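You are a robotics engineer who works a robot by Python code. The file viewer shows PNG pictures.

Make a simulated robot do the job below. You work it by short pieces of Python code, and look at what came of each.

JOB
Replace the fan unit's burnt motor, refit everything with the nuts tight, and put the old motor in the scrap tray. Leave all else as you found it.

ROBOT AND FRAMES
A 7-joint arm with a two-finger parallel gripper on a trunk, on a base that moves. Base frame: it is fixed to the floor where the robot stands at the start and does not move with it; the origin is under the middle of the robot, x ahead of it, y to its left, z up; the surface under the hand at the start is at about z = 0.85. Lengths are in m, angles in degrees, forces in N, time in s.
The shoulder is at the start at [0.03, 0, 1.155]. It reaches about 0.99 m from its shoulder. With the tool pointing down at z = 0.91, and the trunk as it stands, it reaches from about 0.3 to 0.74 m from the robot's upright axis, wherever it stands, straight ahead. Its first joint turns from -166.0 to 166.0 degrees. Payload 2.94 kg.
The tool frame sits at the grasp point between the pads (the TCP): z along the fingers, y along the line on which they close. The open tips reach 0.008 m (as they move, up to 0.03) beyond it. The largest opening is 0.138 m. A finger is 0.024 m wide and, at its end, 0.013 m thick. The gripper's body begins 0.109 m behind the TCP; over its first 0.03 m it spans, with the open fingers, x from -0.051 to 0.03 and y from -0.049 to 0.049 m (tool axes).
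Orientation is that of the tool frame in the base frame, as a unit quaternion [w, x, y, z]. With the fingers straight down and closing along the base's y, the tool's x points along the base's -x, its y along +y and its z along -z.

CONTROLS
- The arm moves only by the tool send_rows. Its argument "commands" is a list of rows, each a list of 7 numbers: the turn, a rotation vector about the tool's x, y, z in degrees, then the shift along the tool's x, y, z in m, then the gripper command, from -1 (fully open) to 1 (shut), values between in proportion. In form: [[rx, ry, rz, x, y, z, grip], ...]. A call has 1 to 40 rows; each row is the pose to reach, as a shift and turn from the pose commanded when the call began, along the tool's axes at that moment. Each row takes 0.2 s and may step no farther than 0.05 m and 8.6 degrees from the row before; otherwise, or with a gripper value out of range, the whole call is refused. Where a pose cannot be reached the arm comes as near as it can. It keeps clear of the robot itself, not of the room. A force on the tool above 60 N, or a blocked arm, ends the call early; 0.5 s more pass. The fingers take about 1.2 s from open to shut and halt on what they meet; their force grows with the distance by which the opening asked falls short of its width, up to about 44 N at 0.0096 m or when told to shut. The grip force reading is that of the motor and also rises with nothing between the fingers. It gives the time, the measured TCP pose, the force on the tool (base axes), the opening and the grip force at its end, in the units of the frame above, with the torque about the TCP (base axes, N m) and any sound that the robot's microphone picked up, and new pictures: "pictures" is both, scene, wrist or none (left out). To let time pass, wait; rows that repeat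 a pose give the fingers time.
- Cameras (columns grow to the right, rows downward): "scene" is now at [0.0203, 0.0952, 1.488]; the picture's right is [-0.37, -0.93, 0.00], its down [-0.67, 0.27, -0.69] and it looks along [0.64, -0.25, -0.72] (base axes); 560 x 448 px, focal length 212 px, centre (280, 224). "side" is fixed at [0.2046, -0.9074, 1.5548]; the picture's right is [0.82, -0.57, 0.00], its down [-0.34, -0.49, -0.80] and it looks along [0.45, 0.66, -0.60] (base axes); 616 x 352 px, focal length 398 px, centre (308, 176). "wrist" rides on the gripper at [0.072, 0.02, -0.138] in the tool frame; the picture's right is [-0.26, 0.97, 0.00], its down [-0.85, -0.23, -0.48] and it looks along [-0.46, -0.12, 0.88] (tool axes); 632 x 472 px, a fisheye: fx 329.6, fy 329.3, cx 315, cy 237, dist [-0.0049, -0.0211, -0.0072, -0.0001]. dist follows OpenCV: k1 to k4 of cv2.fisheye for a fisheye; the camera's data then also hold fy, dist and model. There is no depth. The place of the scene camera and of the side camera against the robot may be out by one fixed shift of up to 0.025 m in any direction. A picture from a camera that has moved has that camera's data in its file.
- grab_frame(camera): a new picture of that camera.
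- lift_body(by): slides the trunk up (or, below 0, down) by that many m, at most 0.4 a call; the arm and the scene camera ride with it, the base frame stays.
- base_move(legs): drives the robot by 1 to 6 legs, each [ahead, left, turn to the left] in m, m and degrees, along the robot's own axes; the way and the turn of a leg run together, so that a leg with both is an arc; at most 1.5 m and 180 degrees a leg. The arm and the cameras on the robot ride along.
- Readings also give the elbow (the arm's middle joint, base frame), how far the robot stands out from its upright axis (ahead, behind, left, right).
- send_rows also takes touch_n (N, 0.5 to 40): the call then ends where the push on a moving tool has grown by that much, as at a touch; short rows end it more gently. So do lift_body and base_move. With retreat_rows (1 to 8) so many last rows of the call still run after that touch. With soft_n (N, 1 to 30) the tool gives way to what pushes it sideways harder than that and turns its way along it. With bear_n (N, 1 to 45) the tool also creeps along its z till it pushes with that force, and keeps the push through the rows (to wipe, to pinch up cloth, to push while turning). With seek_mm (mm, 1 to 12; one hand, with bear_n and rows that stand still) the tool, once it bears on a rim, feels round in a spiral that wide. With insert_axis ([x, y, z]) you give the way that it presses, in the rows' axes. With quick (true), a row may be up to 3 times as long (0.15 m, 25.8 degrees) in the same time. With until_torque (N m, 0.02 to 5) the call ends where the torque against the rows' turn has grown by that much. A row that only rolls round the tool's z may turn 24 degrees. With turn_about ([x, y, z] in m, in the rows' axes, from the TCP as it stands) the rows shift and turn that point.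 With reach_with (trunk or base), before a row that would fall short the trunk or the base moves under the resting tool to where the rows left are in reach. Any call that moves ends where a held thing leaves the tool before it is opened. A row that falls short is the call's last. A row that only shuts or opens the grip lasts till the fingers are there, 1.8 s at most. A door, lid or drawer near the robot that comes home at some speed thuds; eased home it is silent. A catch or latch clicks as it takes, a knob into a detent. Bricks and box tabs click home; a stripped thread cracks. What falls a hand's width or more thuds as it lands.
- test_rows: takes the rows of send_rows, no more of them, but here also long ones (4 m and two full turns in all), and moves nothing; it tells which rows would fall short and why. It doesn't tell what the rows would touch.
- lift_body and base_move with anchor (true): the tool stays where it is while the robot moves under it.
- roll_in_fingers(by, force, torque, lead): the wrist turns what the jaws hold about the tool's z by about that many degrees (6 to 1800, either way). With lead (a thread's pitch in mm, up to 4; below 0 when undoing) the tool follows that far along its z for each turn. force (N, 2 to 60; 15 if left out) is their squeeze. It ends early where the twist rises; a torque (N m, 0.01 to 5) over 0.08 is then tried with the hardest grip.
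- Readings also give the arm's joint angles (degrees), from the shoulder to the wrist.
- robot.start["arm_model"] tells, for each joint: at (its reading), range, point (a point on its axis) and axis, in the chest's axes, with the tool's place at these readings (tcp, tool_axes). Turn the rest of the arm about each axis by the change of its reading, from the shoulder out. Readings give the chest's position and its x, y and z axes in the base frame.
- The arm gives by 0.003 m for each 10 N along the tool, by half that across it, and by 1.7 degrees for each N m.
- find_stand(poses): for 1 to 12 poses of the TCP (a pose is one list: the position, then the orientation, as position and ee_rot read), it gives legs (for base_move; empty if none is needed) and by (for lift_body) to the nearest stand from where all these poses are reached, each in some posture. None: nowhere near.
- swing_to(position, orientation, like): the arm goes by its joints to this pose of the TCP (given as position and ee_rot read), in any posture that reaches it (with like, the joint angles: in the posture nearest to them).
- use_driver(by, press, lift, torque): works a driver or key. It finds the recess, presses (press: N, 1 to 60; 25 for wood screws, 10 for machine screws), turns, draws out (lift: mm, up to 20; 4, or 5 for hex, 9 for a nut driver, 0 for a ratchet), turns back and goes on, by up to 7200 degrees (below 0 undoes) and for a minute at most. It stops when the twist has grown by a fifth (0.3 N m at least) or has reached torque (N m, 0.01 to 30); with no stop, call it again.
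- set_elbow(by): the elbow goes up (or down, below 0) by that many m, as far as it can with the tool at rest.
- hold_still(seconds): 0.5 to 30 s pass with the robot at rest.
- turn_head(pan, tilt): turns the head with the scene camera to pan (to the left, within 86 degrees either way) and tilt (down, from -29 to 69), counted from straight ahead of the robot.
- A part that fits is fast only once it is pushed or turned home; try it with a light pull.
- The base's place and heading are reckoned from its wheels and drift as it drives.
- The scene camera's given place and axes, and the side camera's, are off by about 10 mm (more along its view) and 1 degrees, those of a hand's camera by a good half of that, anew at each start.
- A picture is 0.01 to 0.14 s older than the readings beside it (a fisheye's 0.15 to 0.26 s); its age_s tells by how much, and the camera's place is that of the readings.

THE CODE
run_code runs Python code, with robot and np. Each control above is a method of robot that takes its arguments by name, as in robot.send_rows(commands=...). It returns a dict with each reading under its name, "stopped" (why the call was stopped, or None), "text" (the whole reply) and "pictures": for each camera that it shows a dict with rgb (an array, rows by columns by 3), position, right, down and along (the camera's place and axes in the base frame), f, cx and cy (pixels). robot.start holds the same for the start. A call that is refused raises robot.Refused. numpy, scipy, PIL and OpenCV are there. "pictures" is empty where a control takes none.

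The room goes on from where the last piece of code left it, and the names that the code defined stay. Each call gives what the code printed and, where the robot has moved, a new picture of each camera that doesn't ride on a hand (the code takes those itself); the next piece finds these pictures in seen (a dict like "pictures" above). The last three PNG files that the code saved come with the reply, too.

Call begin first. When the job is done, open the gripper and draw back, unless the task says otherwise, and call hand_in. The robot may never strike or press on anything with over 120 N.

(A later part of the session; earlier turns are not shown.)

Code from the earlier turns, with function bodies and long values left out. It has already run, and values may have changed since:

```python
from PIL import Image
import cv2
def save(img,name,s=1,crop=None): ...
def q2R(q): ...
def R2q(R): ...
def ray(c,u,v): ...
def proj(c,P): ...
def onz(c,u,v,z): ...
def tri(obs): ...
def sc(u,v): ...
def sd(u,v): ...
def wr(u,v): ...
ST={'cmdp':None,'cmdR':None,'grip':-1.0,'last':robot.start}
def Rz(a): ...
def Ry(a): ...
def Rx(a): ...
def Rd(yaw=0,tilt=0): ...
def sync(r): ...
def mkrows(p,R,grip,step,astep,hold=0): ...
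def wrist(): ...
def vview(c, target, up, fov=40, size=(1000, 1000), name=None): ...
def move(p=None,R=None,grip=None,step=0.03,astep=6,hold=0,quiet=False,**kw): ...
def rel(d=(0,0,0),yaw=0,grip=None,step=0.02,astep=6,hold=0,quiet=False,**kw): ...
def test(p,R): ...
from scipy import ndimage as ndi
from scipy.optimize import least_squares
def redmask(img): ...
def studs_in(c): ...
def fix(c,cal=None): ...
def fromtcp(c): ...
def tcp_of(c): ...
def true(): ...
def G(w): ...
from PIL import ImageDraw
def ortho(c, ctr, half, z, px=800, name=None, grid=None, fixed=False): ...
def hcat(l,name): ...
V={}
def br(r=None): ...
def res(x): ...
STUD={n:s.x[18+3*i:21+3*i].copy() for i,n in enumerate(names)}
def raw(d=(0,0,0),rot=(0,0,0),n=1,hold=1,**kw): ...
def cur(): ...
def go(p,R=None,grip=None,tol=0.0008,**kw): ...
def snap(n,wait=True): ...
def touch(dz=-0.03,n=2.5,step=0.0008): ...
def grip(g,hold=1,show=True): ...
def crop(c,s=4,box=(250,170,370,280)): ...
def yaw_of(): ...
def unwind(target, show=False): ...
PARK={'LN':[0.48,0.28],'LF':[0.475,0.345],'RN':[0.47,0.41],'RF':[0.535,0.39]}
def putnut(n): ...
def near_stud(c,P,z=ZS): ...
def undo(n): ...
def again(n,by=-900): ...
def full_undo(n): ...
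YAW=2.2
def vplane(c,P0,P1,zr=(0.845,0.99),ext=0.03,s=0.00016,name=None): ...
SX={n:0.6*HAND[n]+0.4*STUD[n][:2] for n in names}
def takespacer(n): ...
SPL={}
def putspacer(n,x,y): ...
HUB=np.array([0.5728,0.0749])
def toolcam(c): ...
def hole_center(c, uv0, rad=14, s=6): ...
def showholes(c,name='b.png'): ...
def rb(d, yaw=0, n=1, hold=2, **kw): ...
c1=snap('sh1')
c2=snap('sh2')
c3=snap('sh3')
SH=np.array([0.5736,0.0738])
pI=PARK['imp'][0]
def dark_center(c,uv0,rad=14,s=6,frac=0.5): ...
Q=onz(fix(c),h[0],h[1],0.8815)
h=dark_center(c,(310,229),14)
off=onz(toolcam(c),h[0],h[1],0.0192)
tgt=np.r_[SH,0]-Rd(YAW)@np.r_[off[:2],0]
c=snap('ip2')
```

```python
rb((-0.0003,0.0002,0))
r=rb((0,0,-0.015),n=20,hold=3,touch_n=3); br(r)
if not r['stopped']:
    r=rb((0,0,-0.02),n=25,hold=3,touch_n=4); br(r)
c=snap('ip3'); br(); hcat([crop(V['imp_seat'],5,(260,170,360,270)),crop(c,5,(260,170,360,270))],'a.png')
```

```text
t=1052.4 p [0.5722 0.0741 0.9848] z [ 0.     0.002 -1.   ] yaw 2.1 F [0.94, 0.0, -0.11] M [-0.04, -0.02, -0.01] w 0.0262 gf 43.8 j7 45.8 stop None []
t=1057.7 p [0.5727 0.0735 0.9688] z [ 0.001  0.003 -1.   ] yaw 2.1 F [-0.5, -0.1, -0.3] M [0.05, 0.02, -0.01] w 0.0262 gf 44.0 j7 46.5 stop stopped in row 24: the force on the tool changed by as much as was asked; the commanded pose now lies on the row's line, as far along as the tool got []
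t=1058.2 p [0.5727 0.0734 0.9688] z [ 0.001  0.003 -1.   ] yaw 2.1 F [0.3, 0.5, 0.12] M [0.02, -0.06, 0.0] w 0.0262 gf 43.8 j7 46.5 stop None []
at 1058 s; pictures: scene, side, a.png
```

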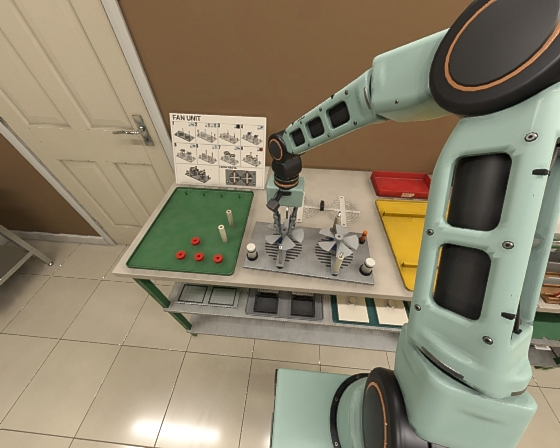

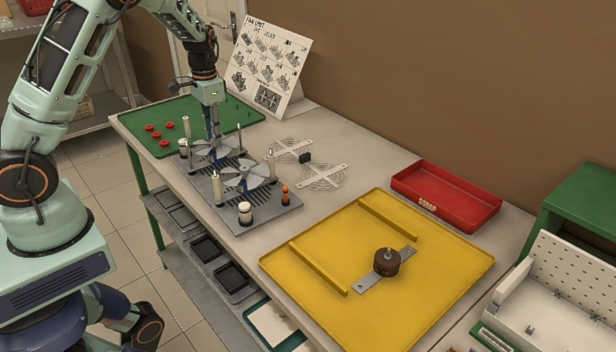

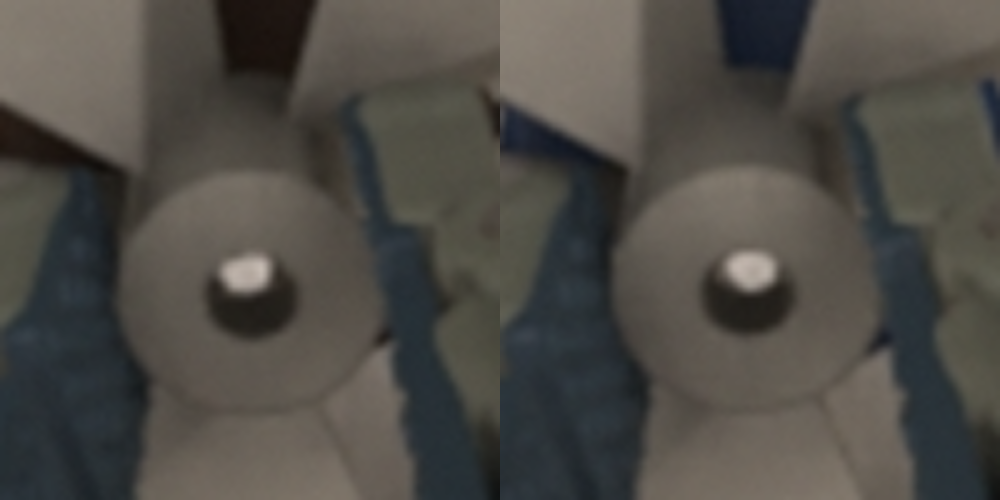

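```python
grip(G(0.03),show=False); grip(G(0.04))
raw((0,0,-0.09),n=8)
def getspacer(n):
    pS=PARK['sp'+n][0]
    move([pS[0],pS[1],1.05],Rd(YAW),grip=G(0.036),quiet=True)
    go([pS[0],pS[1],0.975],Rd(YAW),step=0.012)
    c=snap('gs0'); ZT=0.9285
    h=dark_center(c,proj(fix(c),[pS[0],pS[1],ZT]),11); Q=onz(fix(c),h[0],h[1],ZT); print(np.round(h,2),Q,pS)
    assert np.linalg.norm(Q[:2]-pS[:2])<0.003
    go([Q[0],Q[1],0.9395],Rd(YAW),step=0.006)
    grip(G(0.021),show=False); grip(1)
    raw((0,0,-0.03),n=5,hold=2); c=snap('gs1'+n)
    raw((0,0,-0.12),n=7)
    for k in ('sp_seat'+n,'sp_up'+n,'gs1'+n):
        if 'seat' not in k:
            h=dark_center(V[k],(309,233),14); print(k,np.round(h,2),onz(toolcam(V[k]),h[0],h[1],0.011))
    hcat([crop(V[k],6,(275,150,345,260)) for k in ('sp_seat'+n,'sp_up'+n,'gs1'+n)],'a.png')
getspacer('LF')
```

```text
t=1060.6 p [0.5727 0.0735 0.9688] z [ 0.001  0.003 -1.   ] yaw 2.1 F [0.0, -0.07, 0.39] M [0.02, 0.01, 0.01] w 0.0396 gf 0.0 j7 46.5 stop None []
t=1066.8 p [0.641  0.2888 0.9747] z [-0.002 -0.    -1.   ] yaw 2.2 F [0.0, 0.8, 0.1] M [0.0, -0.05, -0.02] w 0.0359 gf 0.0 j7 52.2 stop None []
[312.14 204.1    7.8 ] [0.6413 0.2905 0.9285] [0.641  0.2894 0.9395]
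t=1070.4 p [0.6422 0.2901 0.9405] z [ 0.006  0.008 -1.   ] yaw 2.2 F [0.7, 0.2, 0.0] M [0.01, 0.0, -0.02] w 0.0359 gf 0.1 j7 52.9 stop None []
t=1072.7 p [0.6422 0.2902 0.9404] z [ 0.006  0.008 -1.   ] yaw 2.2 F [0.15, 0.16, 0.21] M [0.0, 0.0, -0.04] w 0.018 gf 43.9 j7 52.9 stop None []
sp_upLF [308.37 235.3    9.29] [-0.0002  0.0001  0.011 ]
gs1LF [308.33 232.29   9.26] [0.0012 0.0005 0.011 ]
at 1077 s; pictures: scene, side, a.png
```

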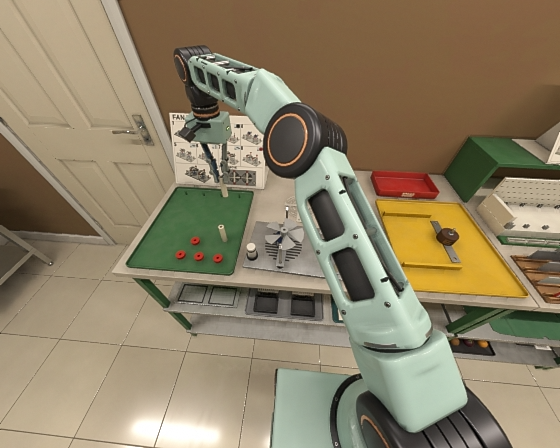

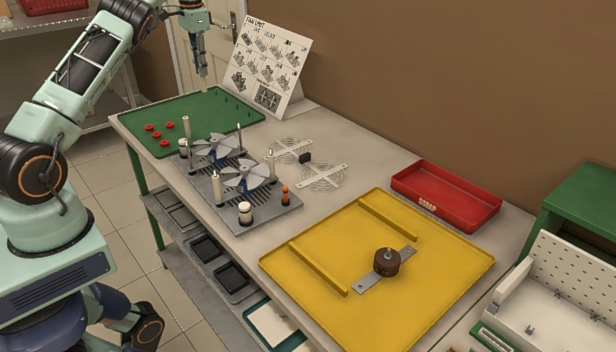

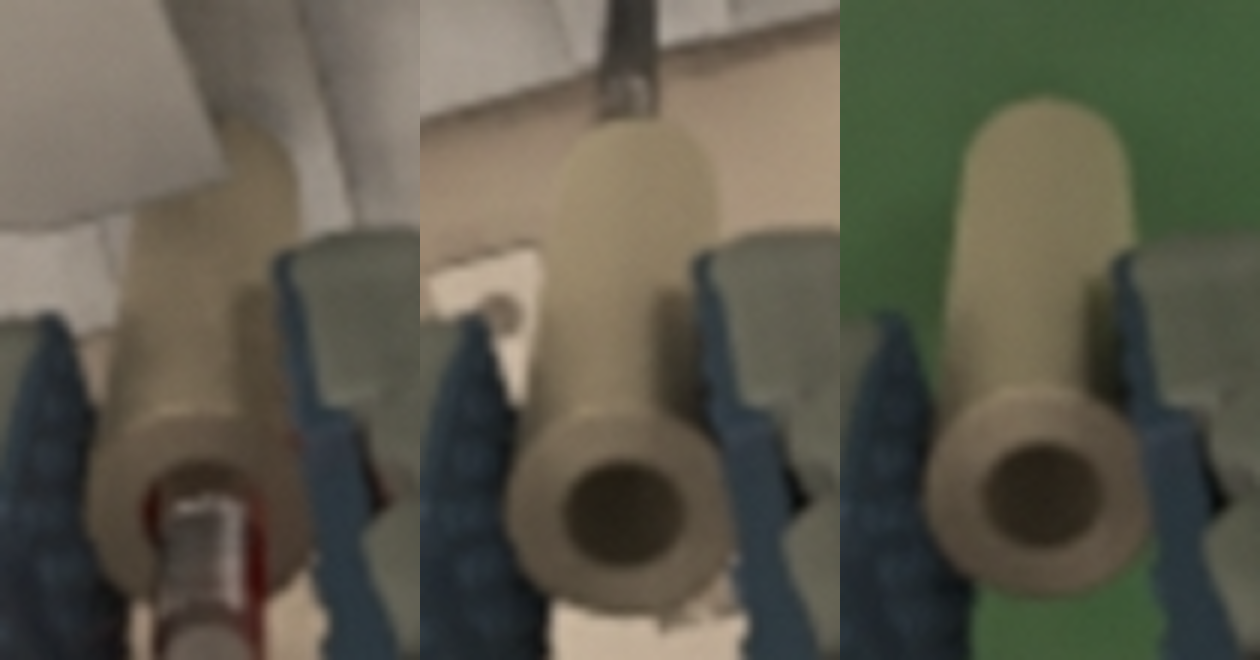

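```python
def spacer_bottom(c,zb):
    cc=toolcam(c); s=0.0001; n=150
    X,Y=np.meshgrid(np.arange(-n,n)*s,np.arange(-n,n)*s,indexing='ij')
    uv=proj(cc,np.stack([X,Y,np.full_like(X,zb)],-1)).astype(np.float32)
    img=cv2.remap(c['rgb'],uv[...,0],uv[...,1],cv2.INTER_CUBIC).astype(float)
    ch=ndi.gaussian_filter(img[...,0]-0.68*img[...,1],3)
    base=np.arctan2(cc['position'][1],cc['position'][0]); pts=[]
    for a in np.radians(np.arange(-75,76,5))+base:
        rr=np.arange(0.004,0.0145,0.00005); v=ndi.map_coordinates(ch,[n+rr*np.cos(a)/s,n+rr*np.sin(a)/s],order=1)
        lo,hi=v[-15:].mean(),v[:30].mean(); j=np.nonzero(v>(lo+hi)/2)[0][-1]; pts.append([rr[j]*np.cos(a),rr[j]*np.sin(a)])
    pts=np.array(pts); f=least_squares(lambda x:np.hypot(*(pts-x).T)-0.009,[0,0]); 
    return f.x,np.std(f.fun)
for k,zb in (('sp_park0LF',0.0855),('sp_park0LN',0.0858),('gs1LF',0.0864)): print(k,spacer_bottom(V[k],zb))
print(np.mean(SPL['LF'][1:6],0),np.mean(SPL['LN'][1:6],0))
```

```text
sp_park0LF (array([-0.0012,  0.0007]), np.float64(7.018925406577654e-05))
sp_park0LN (array([-0.0003,  0.0001]), np.float64(0.00010824850489434412))
gs1LF (array([0.001, 0.   ]), np.float64(5.9172240926236205e-05))
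[0.655  0.078  1.0167] [0.4905 0.0715 1.0191]
at 1077 s; pictures: none, as the robot has not moved
```

```python
def fitspacer(n,tg):
    off,_=spacer_bottom(V['gs1'+n],0.086)
    tgt=np.r_[tg,0]-Rd(YAW)@np.r_[off,0]; print(off,tgt)
    move([tgt[0],tgt[1],1.095],Rd(YAW),quiet=True,step=0.02)
    go([tgt[0],tgt[1],1.078],Rd(YAW),step=0.005)
    p,R=cur(); b=p+R@np.r_[off,0.086]; print('bottom',b)
    c=snap('fs0'+n)
    rb((tg[0]-b[0],tg[1]-b[1],0))
    r=rb((0,0,-0.026),n=37,hold=3,touch_n=2); br(r)
    c1=snap('fs1'+n); hcat([crop(cc,6,(275,130,345,260)) for cc in (c,c1)],'a.png')
    return r
r=fitspacer('LF',(0.6550,0.0780))
```

```text
[0.0011 0.0001] [0.6561 0.078  0.    ]
t=1081.5 p [0.6556 0.0787 1.077 ] z [-0.008 -0.003 -1.   ] yaw 2.7 F [-0.2, -0.2, 0.3] M [-0.01, 0.0, 0.02] w 0.018 gf 43.6 j7 36.9 stop None []
bottom [0.6539 0.0785 0.991 ]
t=1087.3 p [0.657  0.0791 1.0659] z [-0.007 -0.004 -1.   ] yaw 2.7 F [0.3, 0.1, -0.1] M [0.01, -0.01, -0.01] w 0.018 gf 43.3 j7 37.2 stop stopped in row 21: the force on the tool changed by as much as was asked; the commanded pose now lies on the row's line, as far along as the tool got []
at 1088 s; pictures: scene, side, a.png
```

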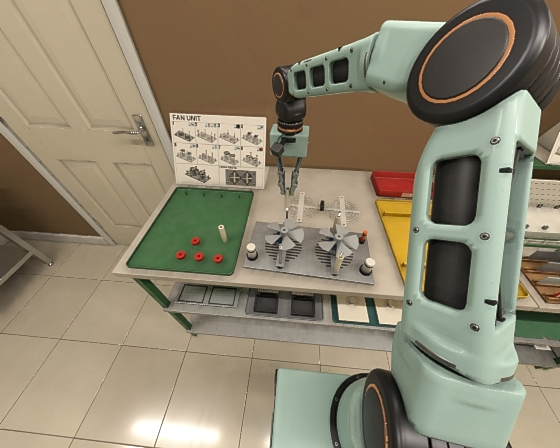

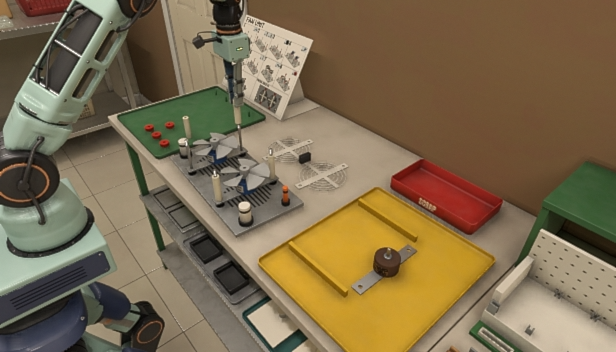

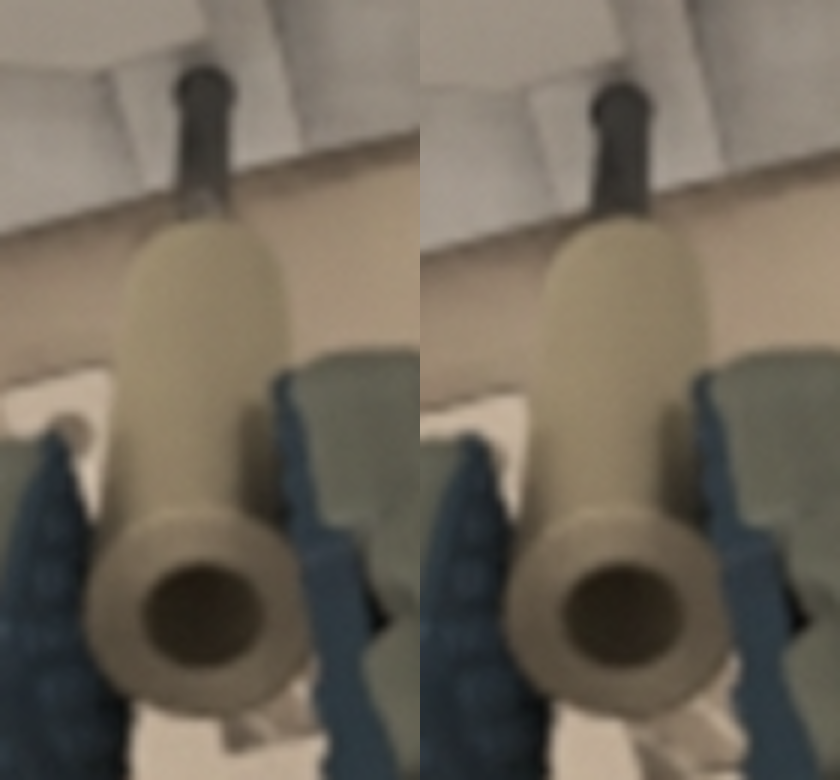

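```python
rb((0,0,0.003)); rb((-0.0013,-0.0009,0)); br()
r=rb((0,0,-0.016),n=23,hold=3,touch_n=2); br(r)
c1=snap('fs2'); hcat([crop(cc,6,(275,130,345,260)) for cc in (V['fs1LF'],c1)],'a.png')
```

```text
t=1089.2 p [0.6555 0.0788 1.069 ] z [-0.005 -0.005 -1.   ] yaw 2.7 F [0.26, 0.08, -0.37] M [-0.02, 0.0, -0.04] w 0.018 gf 43.7 j7 37.2 stop None []
t=1091.2 p [0.6555 0.0777 1.0651] z [-0.007 -0.004 -1.   ] yaw 2.7 F [0.0, -0.3, 0.3] M [0.0, 0.0, -0.01] w 0.018 gf 43.0 j7 37.2 stop stopped in row 7: the force on the tool changed by as much as was asked; the commanded pose now lies on the row's line, as far along as the tool got []
at 1092 s; pictures: scene, side, a.png
```

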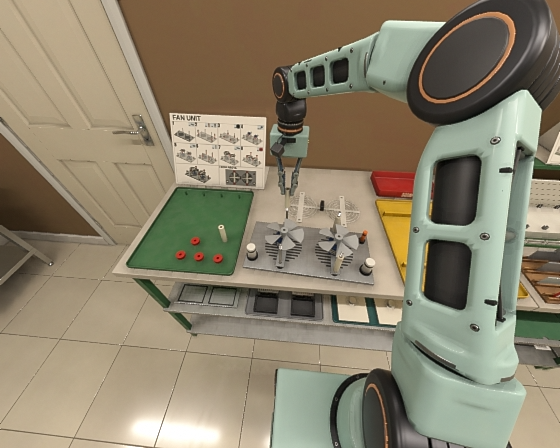

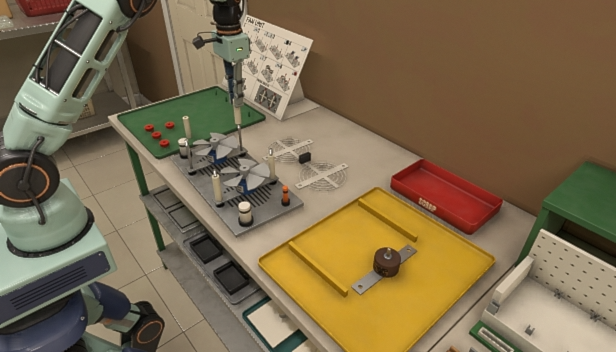

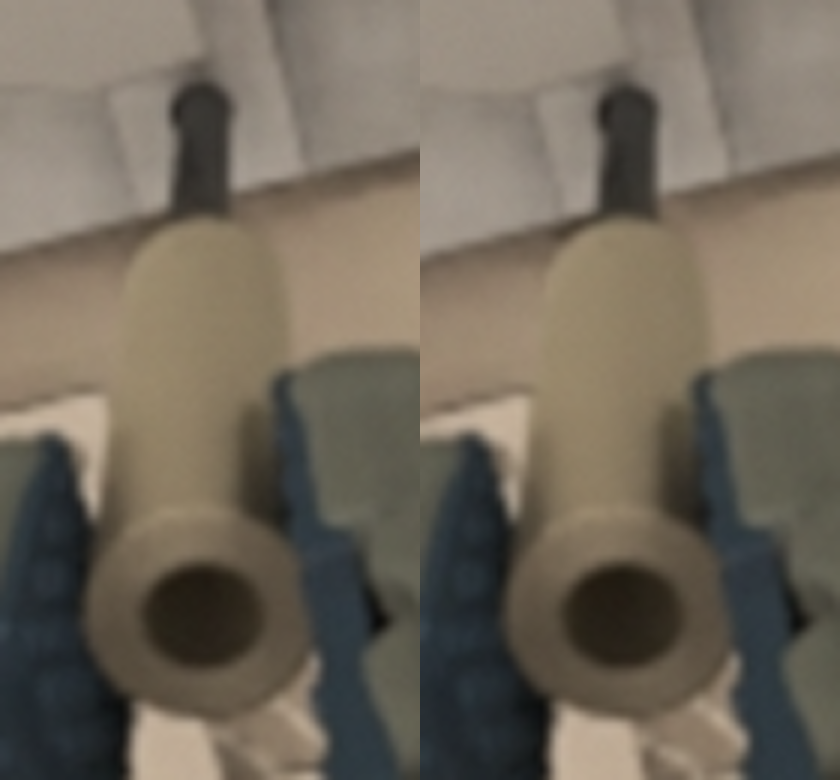

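```python
zc=1.0655
rb((0,0,0.028),n=7)
c=snap('fs3'); p,R=cur(); br()
ZB=zc-0.9775
def toolortho(c,zt,half=0.014,px=560,ctr=(0,0)):
    cc=toolcam(c); s=2*half/px
    X,Y=np.meshgrid(ctr[0]+(np.arange(px)-px/2)*s,ctr[1]-(np.arange(px)-px/2)*s,indexing='ij')   # up = -x tool (forward), left = +y
    uv=proj(cc,np.stack([X,Y,np.full_like(X,zt)],-1)).astype(np.float32)
    im=Image.fromarray(cv2.remap(c['rgb'],uv[...,0],uv[...,1],cv2.INTER_CUBIC)); d=ImageDraw.Draw(im)
    for i in range(-12,13,2):
        for j in range(-12,13,2):
            u,v=px/2+j*0.001/s,px/2+i*0.001/s; k=8 if i==0 and j==0 else 1
            d.line([u-k,v,u+k,v],fill=(0,255,255)); d.line([u,v-k,u,v+k],fill=(0,255,255))
    return np.array(im)
print(spacer_bottom(V['gs1LF'],ZB), p[2]-0.9775)
hcat([toolortho(c,ZB),toolortho(c,p[2]-0.9775)],'a.png')
```

```text
t=1094.1 p [0.656  0.0798 1.0925] z [-0.007 -0.004 -1.   ] yaw 2.7 F [-0.02, -0.22, -0.16] M [-0.01, 0.0, -0.02] w 0.018 gf 43.6 j7 36.3 stop None []
(array([ 0.0005, -0.0001]), np.float64(5.6989224615313314e-05)) 0.11495263830052016
at 1094 s; pictures: scene, side, a.png
```

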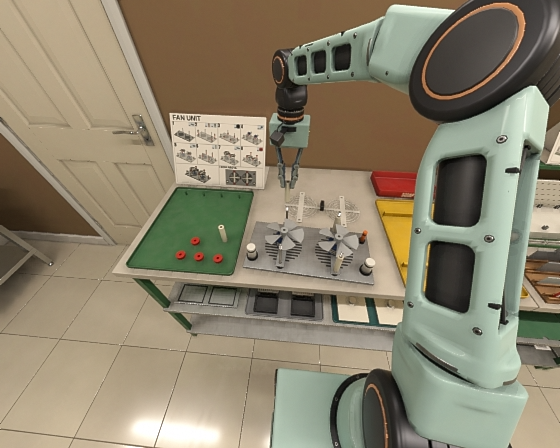

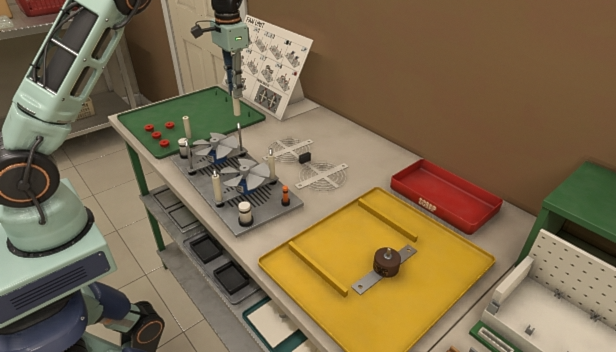

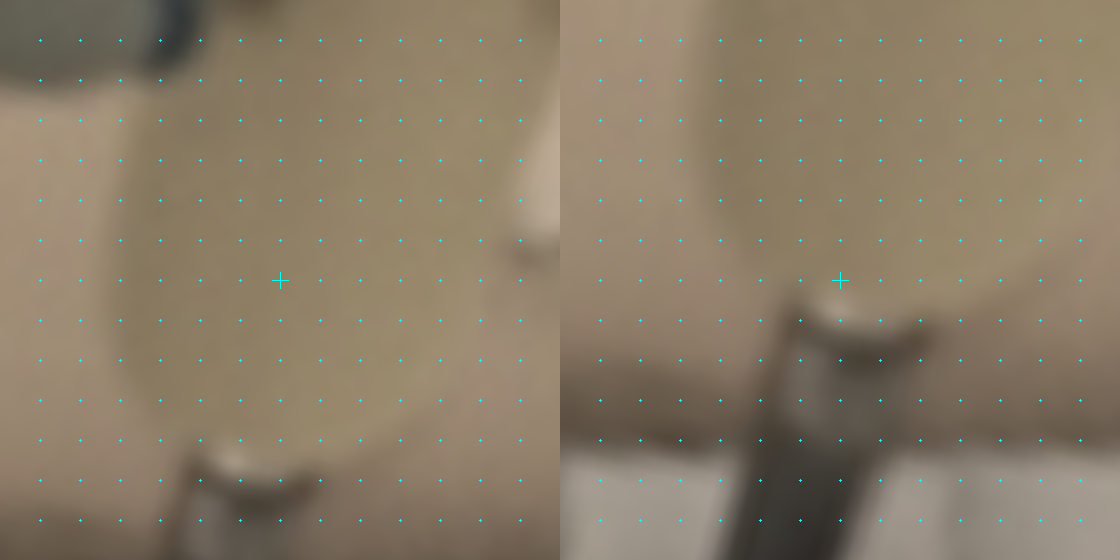

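```python
rb((0,0,-0.022),n=8)
p,R=cur(); print(p)
rb((0.6566-p[0],0.0781-p[1],0)); br()
r=rb((0,0,-0.016),n=23,hold=3,touch_n=3); br(r)
c1=snap('fs4'); br(); hcat([crop(cc,6,(275,130,345,260)) for cc in (V['fs1LF'],V['fs2'],c1)],'a.png')
```

```text
[0.6564 0.079  1.071 ]
t=1097.0 p [0.6568 0.0777 1.0701] z [-0.006 -0.004 -1.   ] yaw 2.6 F [-0.23, -0.4, -0.3] M [-0.02, 0.03, 0.0] w 0.018 gf 42.8 j7 36.6 stop None []
t=1102.4 p [0.6566 0.0775 1.0555] z [-0.005 -0.005 -1.   ] yaw 2.7 F [0.04, 0.15, -0.09] M [-0.02, -0.01, -0.01] w 0.018 gf 43.8 j7 37.0 stop None []
t=1102.9 p [0.6566 0.0775 1.0555] z [-0.005 -0.005 -1.   ] yaw 2.7 F [-0.02, 0.16, 0.04] M [0.04, 0.0, 0.03] w 0.018 gf 43.9 j7 37.0 stop None []
at 1103 s; pictures: scene, side, a.png
```

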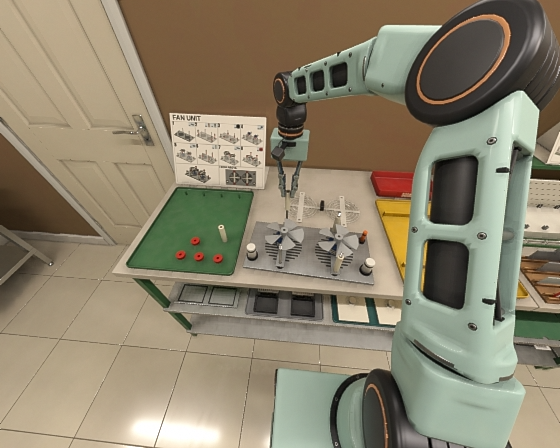

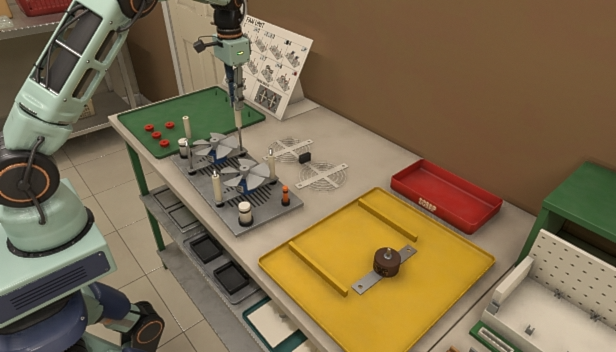

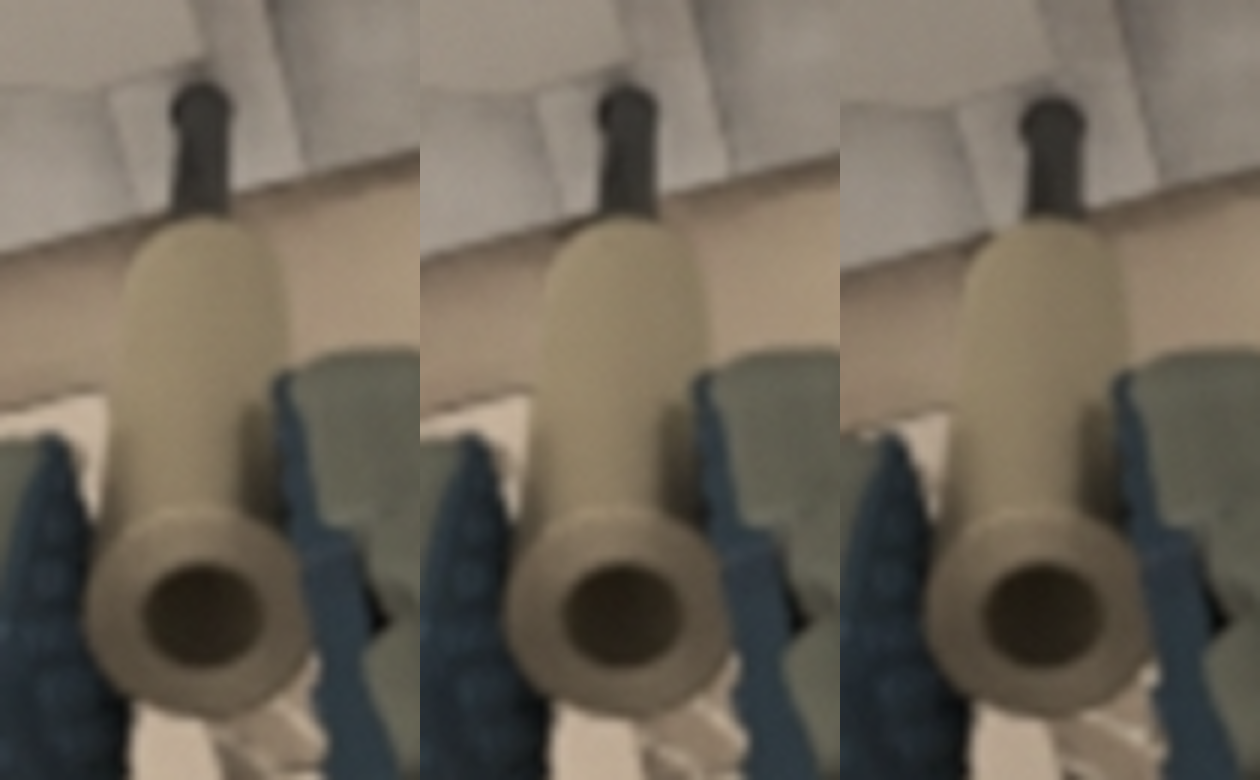

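```python
def slide(zend,seg=0.015,tn=4,fine=0.012):
    for i in range(14):
        z=cur()[0][2]; dz=max(-seg,zend-0.004-z)
        F=np.array(ST['last'].get('mean force',[0,0,0]))[:2]
        corr=np.clip(F*0.0002,-0.0005,0.0005)*(np.abs(F)>0.8)
        r=rb((corr[0],corr[1],dz),n=max(3,int(abs(dz)/(0.0015 if z+dz>zend+0.001 else 0.0008))),hold=3,touch_n=tn)
        p=cur()[0]; print(p,r.get('mean force',r['ft_force']),bool(r['stopped']))
        if r['stopped'] or p[2]<zend-0.003: break
    return r
r=slide(0.970)
if cur()[0][2]<0.973:
    c=snap('fs5'); grip(G(0.0215),show=False); grip(G(0.034)); c2=snap('fs6')
    hcat([crop(cc,6,(275,150,345,280)) for cc in (V['sp_seatLF'],c,c2)],'a.png')
    raw((0,0,-0.08),n=8)
```

```text
[0.6557 0.0777 1.0401] [0.0, -0.08, 0.03] False
[0.6564 0.0782 1.0242] [-0.23, -0.35, 0.0] False
[0.6557 0.0771 1.0105] [-0.48, -2.34, 0.5] False
[0.6563 0.0773 0.9949] [-0.98, -0.32, -0.21] False
[0.6568 0.0772 0.9795] [-0.25, 0.53, 0.04] False
[0.6557 0.0772 0.9706] [-0.4, -0.8, -0.1] True
t=1123.0 p [0.6572 0.0777 0.9709] z [-0.005 -0.004 -1.   ] yaw 2.7 F [0.07, -0.53, 0.56] M [-0.03, 0.03, 0.01] w 0.0338 gf 0.5 j7 39.8 stop None []
at 1126 s; pictures: scene, side, a.png
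```

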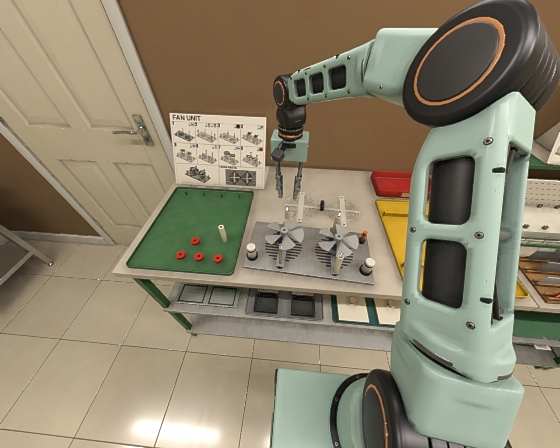

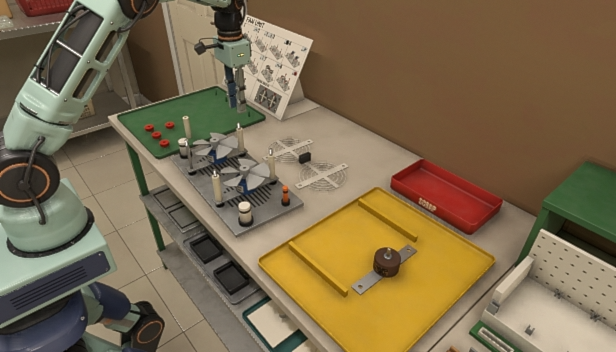

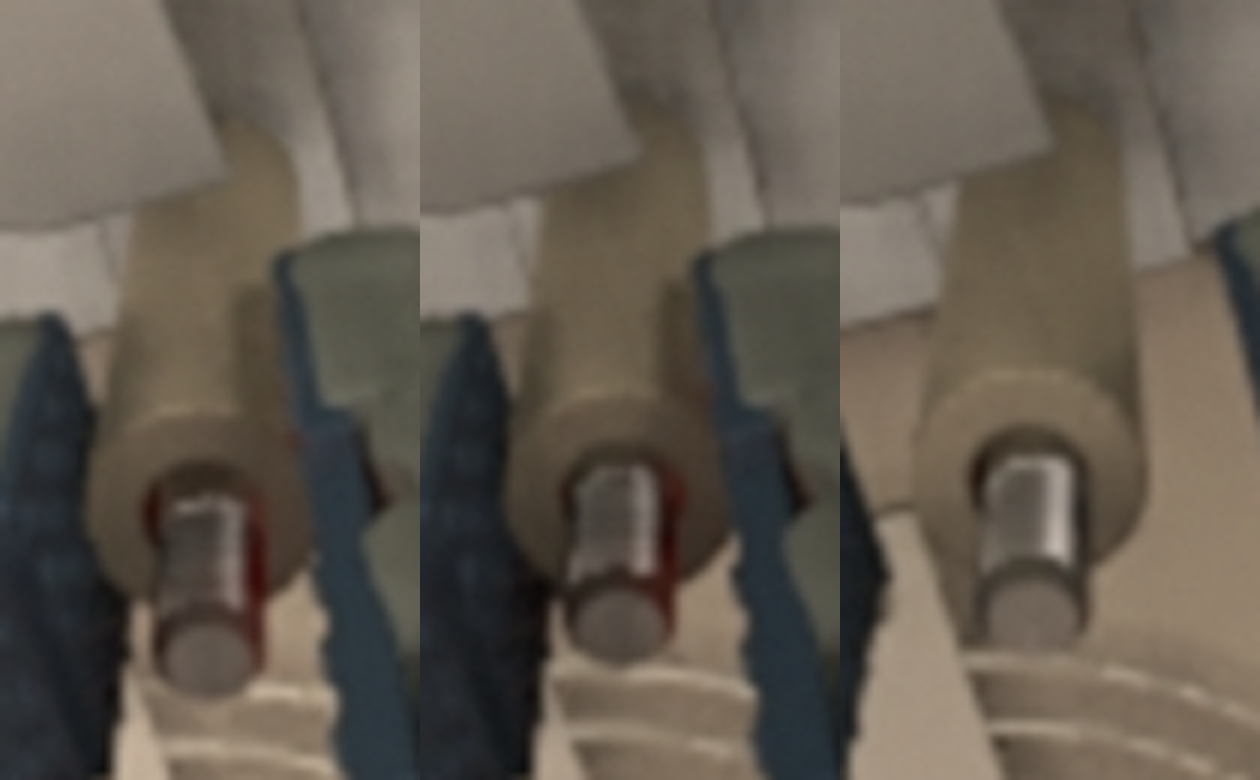

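```python
getspacer('LN')
ZB=0.0875
off,_=spacer_bottom(V['gs1LN'],ZB); tg=np.array([0.4913,0.0716])
tgt=np.r_[tg,0]-Rd(YAW)@np.r_[off,0]; print(off,tgt)
move([tgt[0],tgt[1],1.115],Rd(YAW),quiet=True,step=0.02)
go([tgt[0],tgt[1],1.10],Rd(YAW),step=0.005)
c=snap('fs7'); p,R=cur(); print(p+R@np.r_[off,ZB])
hcat([toolortho(c,ZB),toolortho(c,p[2]-0.9775)],'b.png')
```

```text
t=1130.6 p [0.5659 0.2887 0.9748] z [-0.006 -0.008 -1.   ] yaw 2.2 F [0.0, -0.1, -0.2] M [0.01, 0.01, 0.0] w 0.036 gf 0.1 j7 60.5 stop None []
[311.93 202.82   7.86] [0.565  0.2903 0.9285] [0.5657 0.2903 0.9398]
t=1133.1 p [0.565  0.2905 0.9399] z [ 0.002  0.002 -1.   ] yaw 2.2 F [0.2, -0.2, 0.3] M [0.01, 0.01, -0.02] w 0.036 gf 0.0 j7 61.3 stop None []
t=1135.5 p [0.5651 0.2906 0.9398] z [ 0.002  0.002 -1.   ] yaw 2.2 F [-0.19, 0.04, -0.4] M [-0.02, 0.0, 0.0] w 0.0178 gf 43.5 j7 61.3 stop None []
sp_upLN [308.09 232.64   9.44] [0.0011 0.0003 0.011 ]
gs1LN [308.39 232.96   9.29] [0.0009 0.0004 0.011 ]
[ 0.0001 -0.0003] [0.4914 0.0719 0.    ]
t=1144.3 p [0.4905 0.0719 1.1011] z [-0.003  0.005 -1.   ] yaw 2.2 F [0.7, 0.3, 0.6] M [0.03, -0.01, 0.01] w 0.0178 gf 44.1 j7 36.8 stop None []
[0.4902 0.0721 1.0136]
at 1145 s; pictures: scene, side, a.png, b.png
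```

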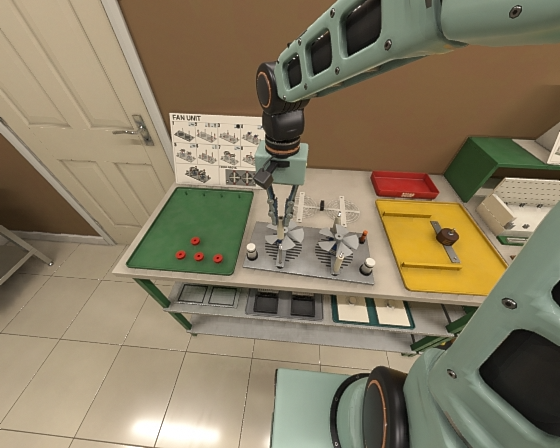

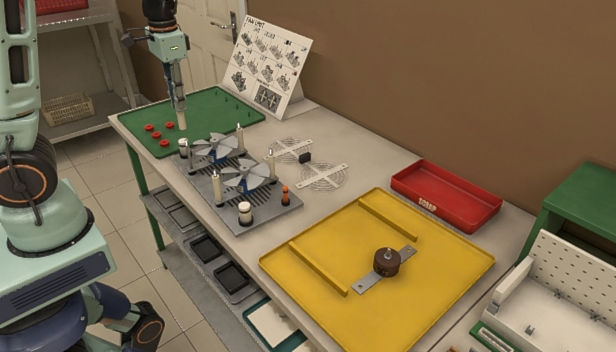

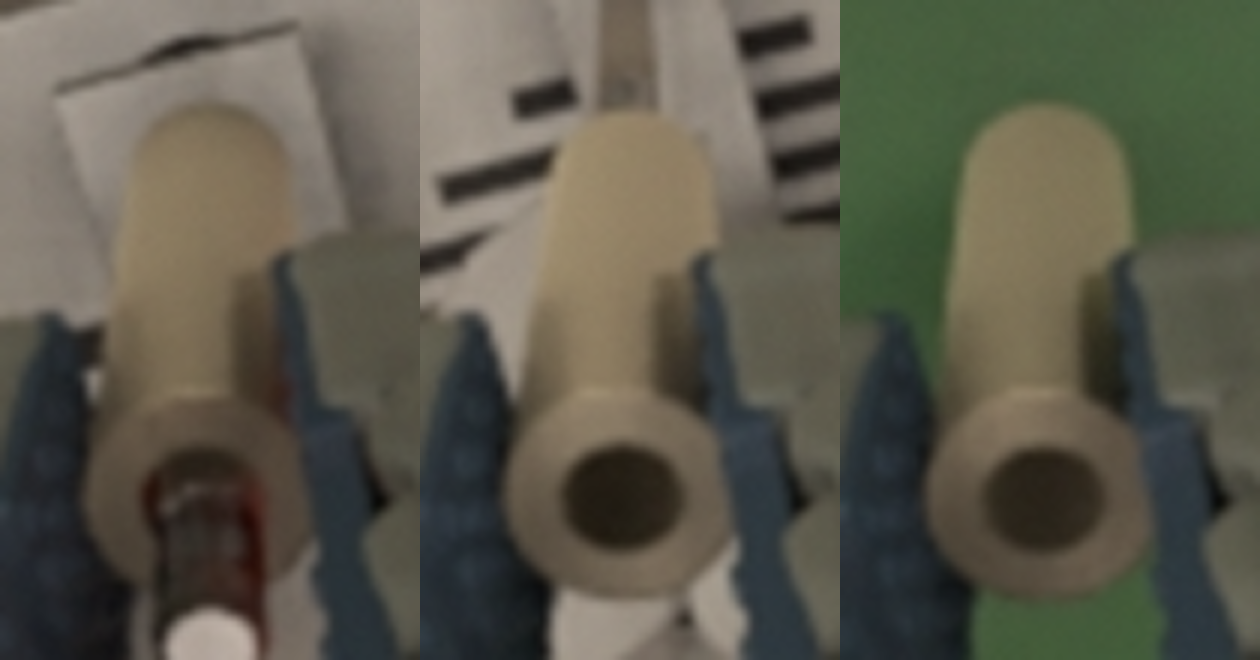

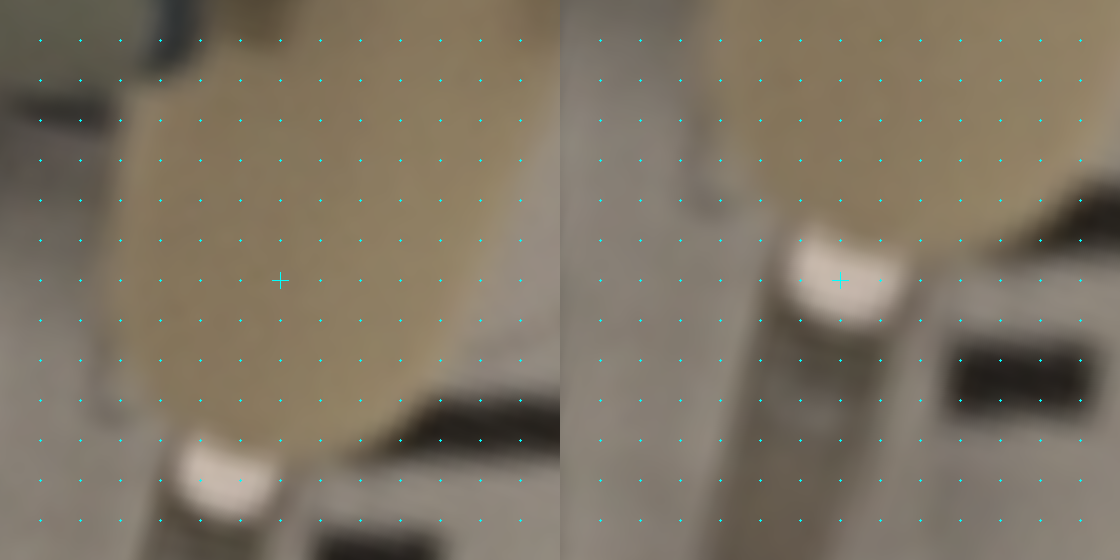

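```python
rb((0.0007,-0.0001,-0.029),n=10); br()
r=rb((0,0,-0.016),n=23,hold=3,touch_n=3); br(r)
if not r['stopped']:
    r=slide(0.970)
    if cur()[0][2]<0.973:
        c=snap('fs8'); grip(G(0.0215),show=False); grip(G(0.034)); c2=snap('fs9')
        hcat([crop(cc,6,(275,150,345,280)) for cc in (V['sp_seatLN'],c,c2)],'a.png')
        raw((0,0,-0.08),n=8)
else:
    c1=snap('fs4'); save(crop(c1,6,(275,130,345,260)),'a.png')
```

```text
t=1147.3 p [0.4932 0.0705 1.0731] z [-0.003  0.005 -1.   ] yaw 2.2 F [0.34, 0.18, -0.46] M [-0.04, -0.01, 0.0] w 0.0178 gf 43.8 j7 38.8 stop None []
t=1150.8 p [0.4929 0.0719 1.0649] z [-0.001  0.003 -1.   ] yaw 2.2 F [-0.5, -0.2, 0.0] M [0.04, 0.01, 0.0] w 0.0178 gf 43.8 j7 39.7 stop stopped in row 15: the force on the tool changed by as much as was asked; the commanded pose now lies on the row's line, as far along as the tool got []
at 1151 s; pictures: scene, side, a.png
```

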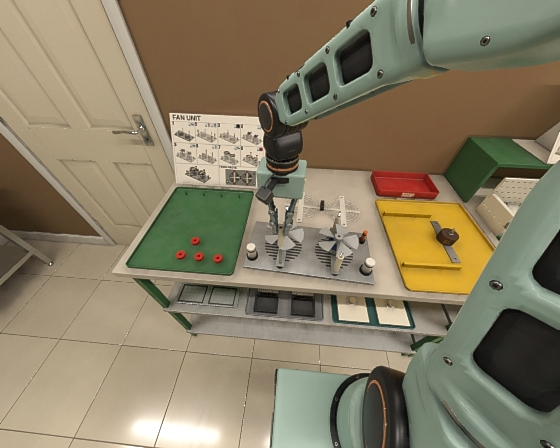

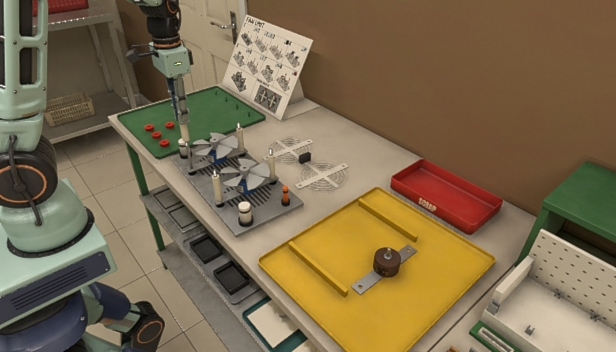

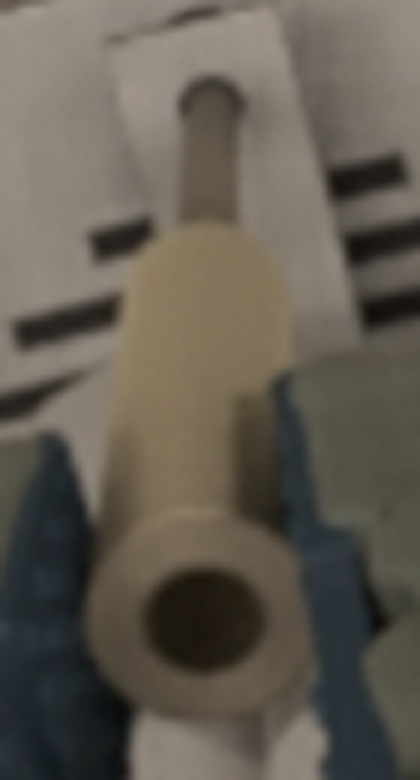

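```python
rb((0,0,0.002)); rb((-0.0014,-0.0003,0)); br()
r=rb((0,0,-0.014),n=20,hold=3,touch_n=3); br(r)
if not r['stopped']:
    r=slide(0.970)
    if cur()[0][2]<0.973:
        c=snap('fs8'); grip(G(0.0215),show=False); grip(G(0.034)); c2=snap('fs9')
        hcat([crop(cc,6,(275,150,345,280)) for cc in (V['sp_seatLN'],c,c2)],'a.png')
        raw((0,0,-0.08),n=8)
else:
    c1=snap('fs4'); save(crop(c1,6,(275,130,345,260)),'a.png')
```

```text
t=1152.6 p [0.4917 0.0715 1.0671] z [-0.001  0.003 -1.   ] yaw 2.2 F [0.14, -0.01, -0.54] M [-0.03, -0.01, 0.02] w 0.0178 gf 44.0 j7 39.5 stop None []
t=1157.4 p [0.4911 0.0708 1.053 ] z [ 0.004  0.    -1.   ] yaw 2.2 F [0.74, 0.81, 0.08] M [0.08, -0.07, 0.0] w 0.0178 gf 43.3 j7 40.7 stop None []
[0.4915 0.0711 1.0369] [0.85, 0.74, 0.24] False
[0.4912 0.0709 1.0227] [0.5, 0.71, -0.3] False
[0.4908 0.0715 1.0072] [-0.27, 0.83, -0.31] False
[0.4914 0.0709 0.9936] [1.49, 1.08, 0.48] False
[0.4922 0.0715 0.9773] [-0.44, -0.02, -0.19] False
[0.4908 0.0709 0.9697] [0.1, 0.9, 0.4] True
t=1177.4 p [0.4908 0.0703 0.9694] z [ 0.002 -0.002 -1.   ] yaw 2.3 F [0.09, -0.36, 0.14] M [-0.02, 0.0, -0.01] w 0.0336 gf 0.0 j7 47.4 stop None []
at 1180 s; pictures: scene, side, a.png
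```

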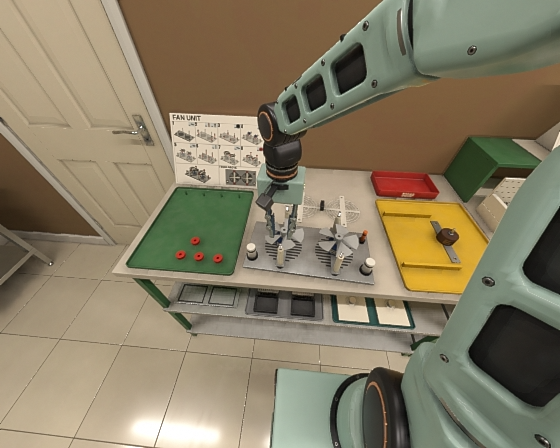

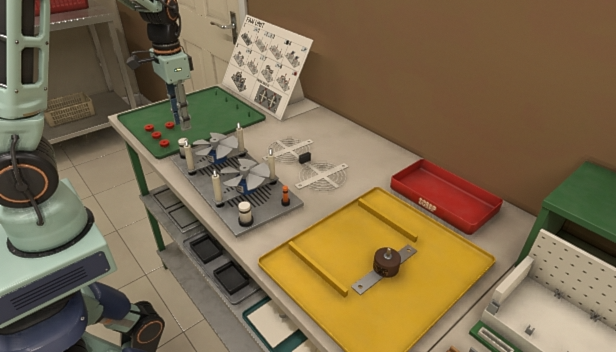

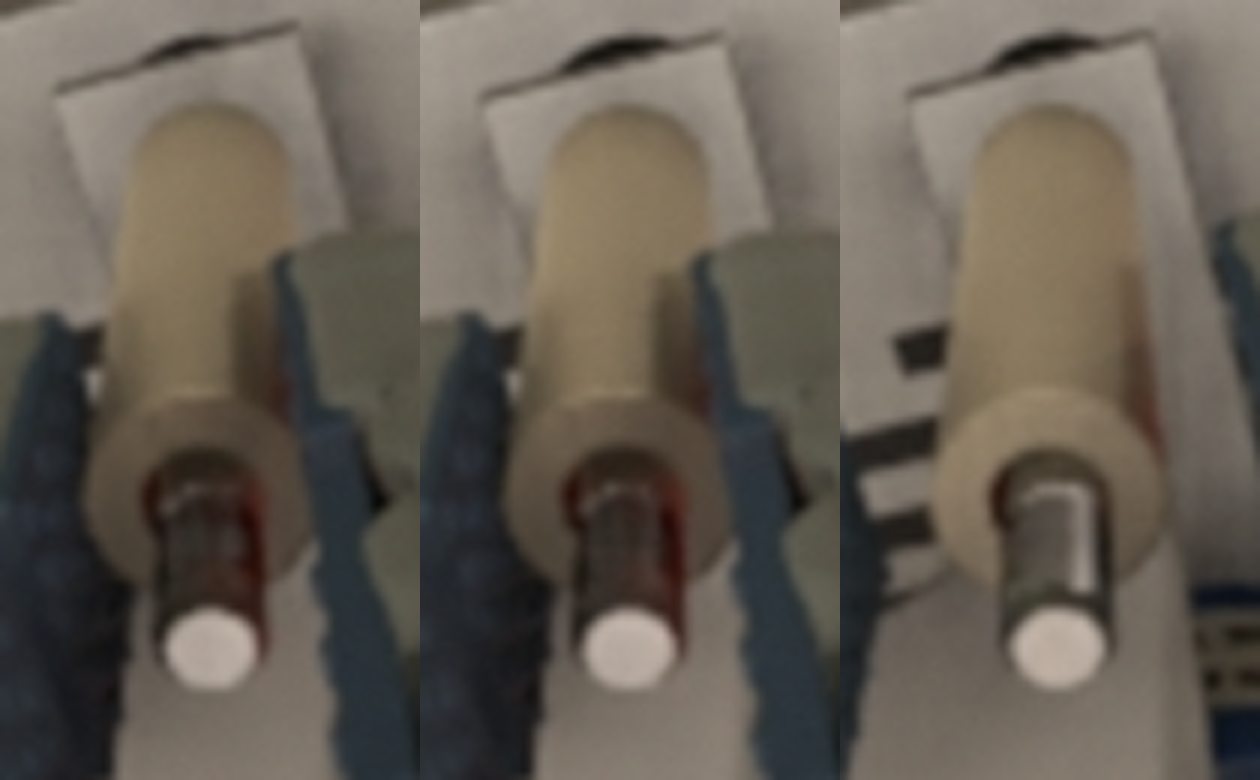

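```python
move([0.55,0.12,1.08],Rd(0),grip=-1,quiet=True)
move([0.575,0.15,1.07],Rd(-75),quiet=True)
move([0.575,0.20,0.98],Rd(-75,35))
c=snap('s2')
Image.fromarray(np.concatenate([vplane(V[k],STUD['LF'],STUD['LN'],s=0.00022) for k in ('s1','s2')],0)).save('a.png')
move([0.575,0.17,1.08],Rd(-60,0),quiet=True)
move([0.68,0.03,1.08],Rd(YAW),grip=G(0.034),quiet=True)
pG=PARK['guard'][0]
move([pG[0],pG[1],1.04],Rd(YAW),quiet=True)
go([0.8052,-0.0494,0.935],Rd(YAW),step=0.015)
c=snap('gp0'); hcat([ortho(c,pG,0.03,0.8775,600,None,0.01),ortho(V['guard_park'],pG,0.03,0.8775,600,None,0.01)],'b.png')
```

```text
t=1185.6 p [0.5757 0.199  0.9808] z [ 0.146 -0.555 -0.819] yaw -75.5 F [-0.7, -0.7, 0.1] M [0.02, 0.0, 0.01] w 0.138 gf 0.1 j7 139.4 stop None []
t=1195.0 p [ 0.8053 -0.0496  0.9344] z [-0.002  0.004 -1.   ] yaw 2.0 F [-0.4, -0.2, -1.1] M [0.01, -0.02, 0.01] w 0.0337 gf 0.1 j7 17.7 stop None []
at 1196 s; pictures: scene, side, a.png, b.png
```

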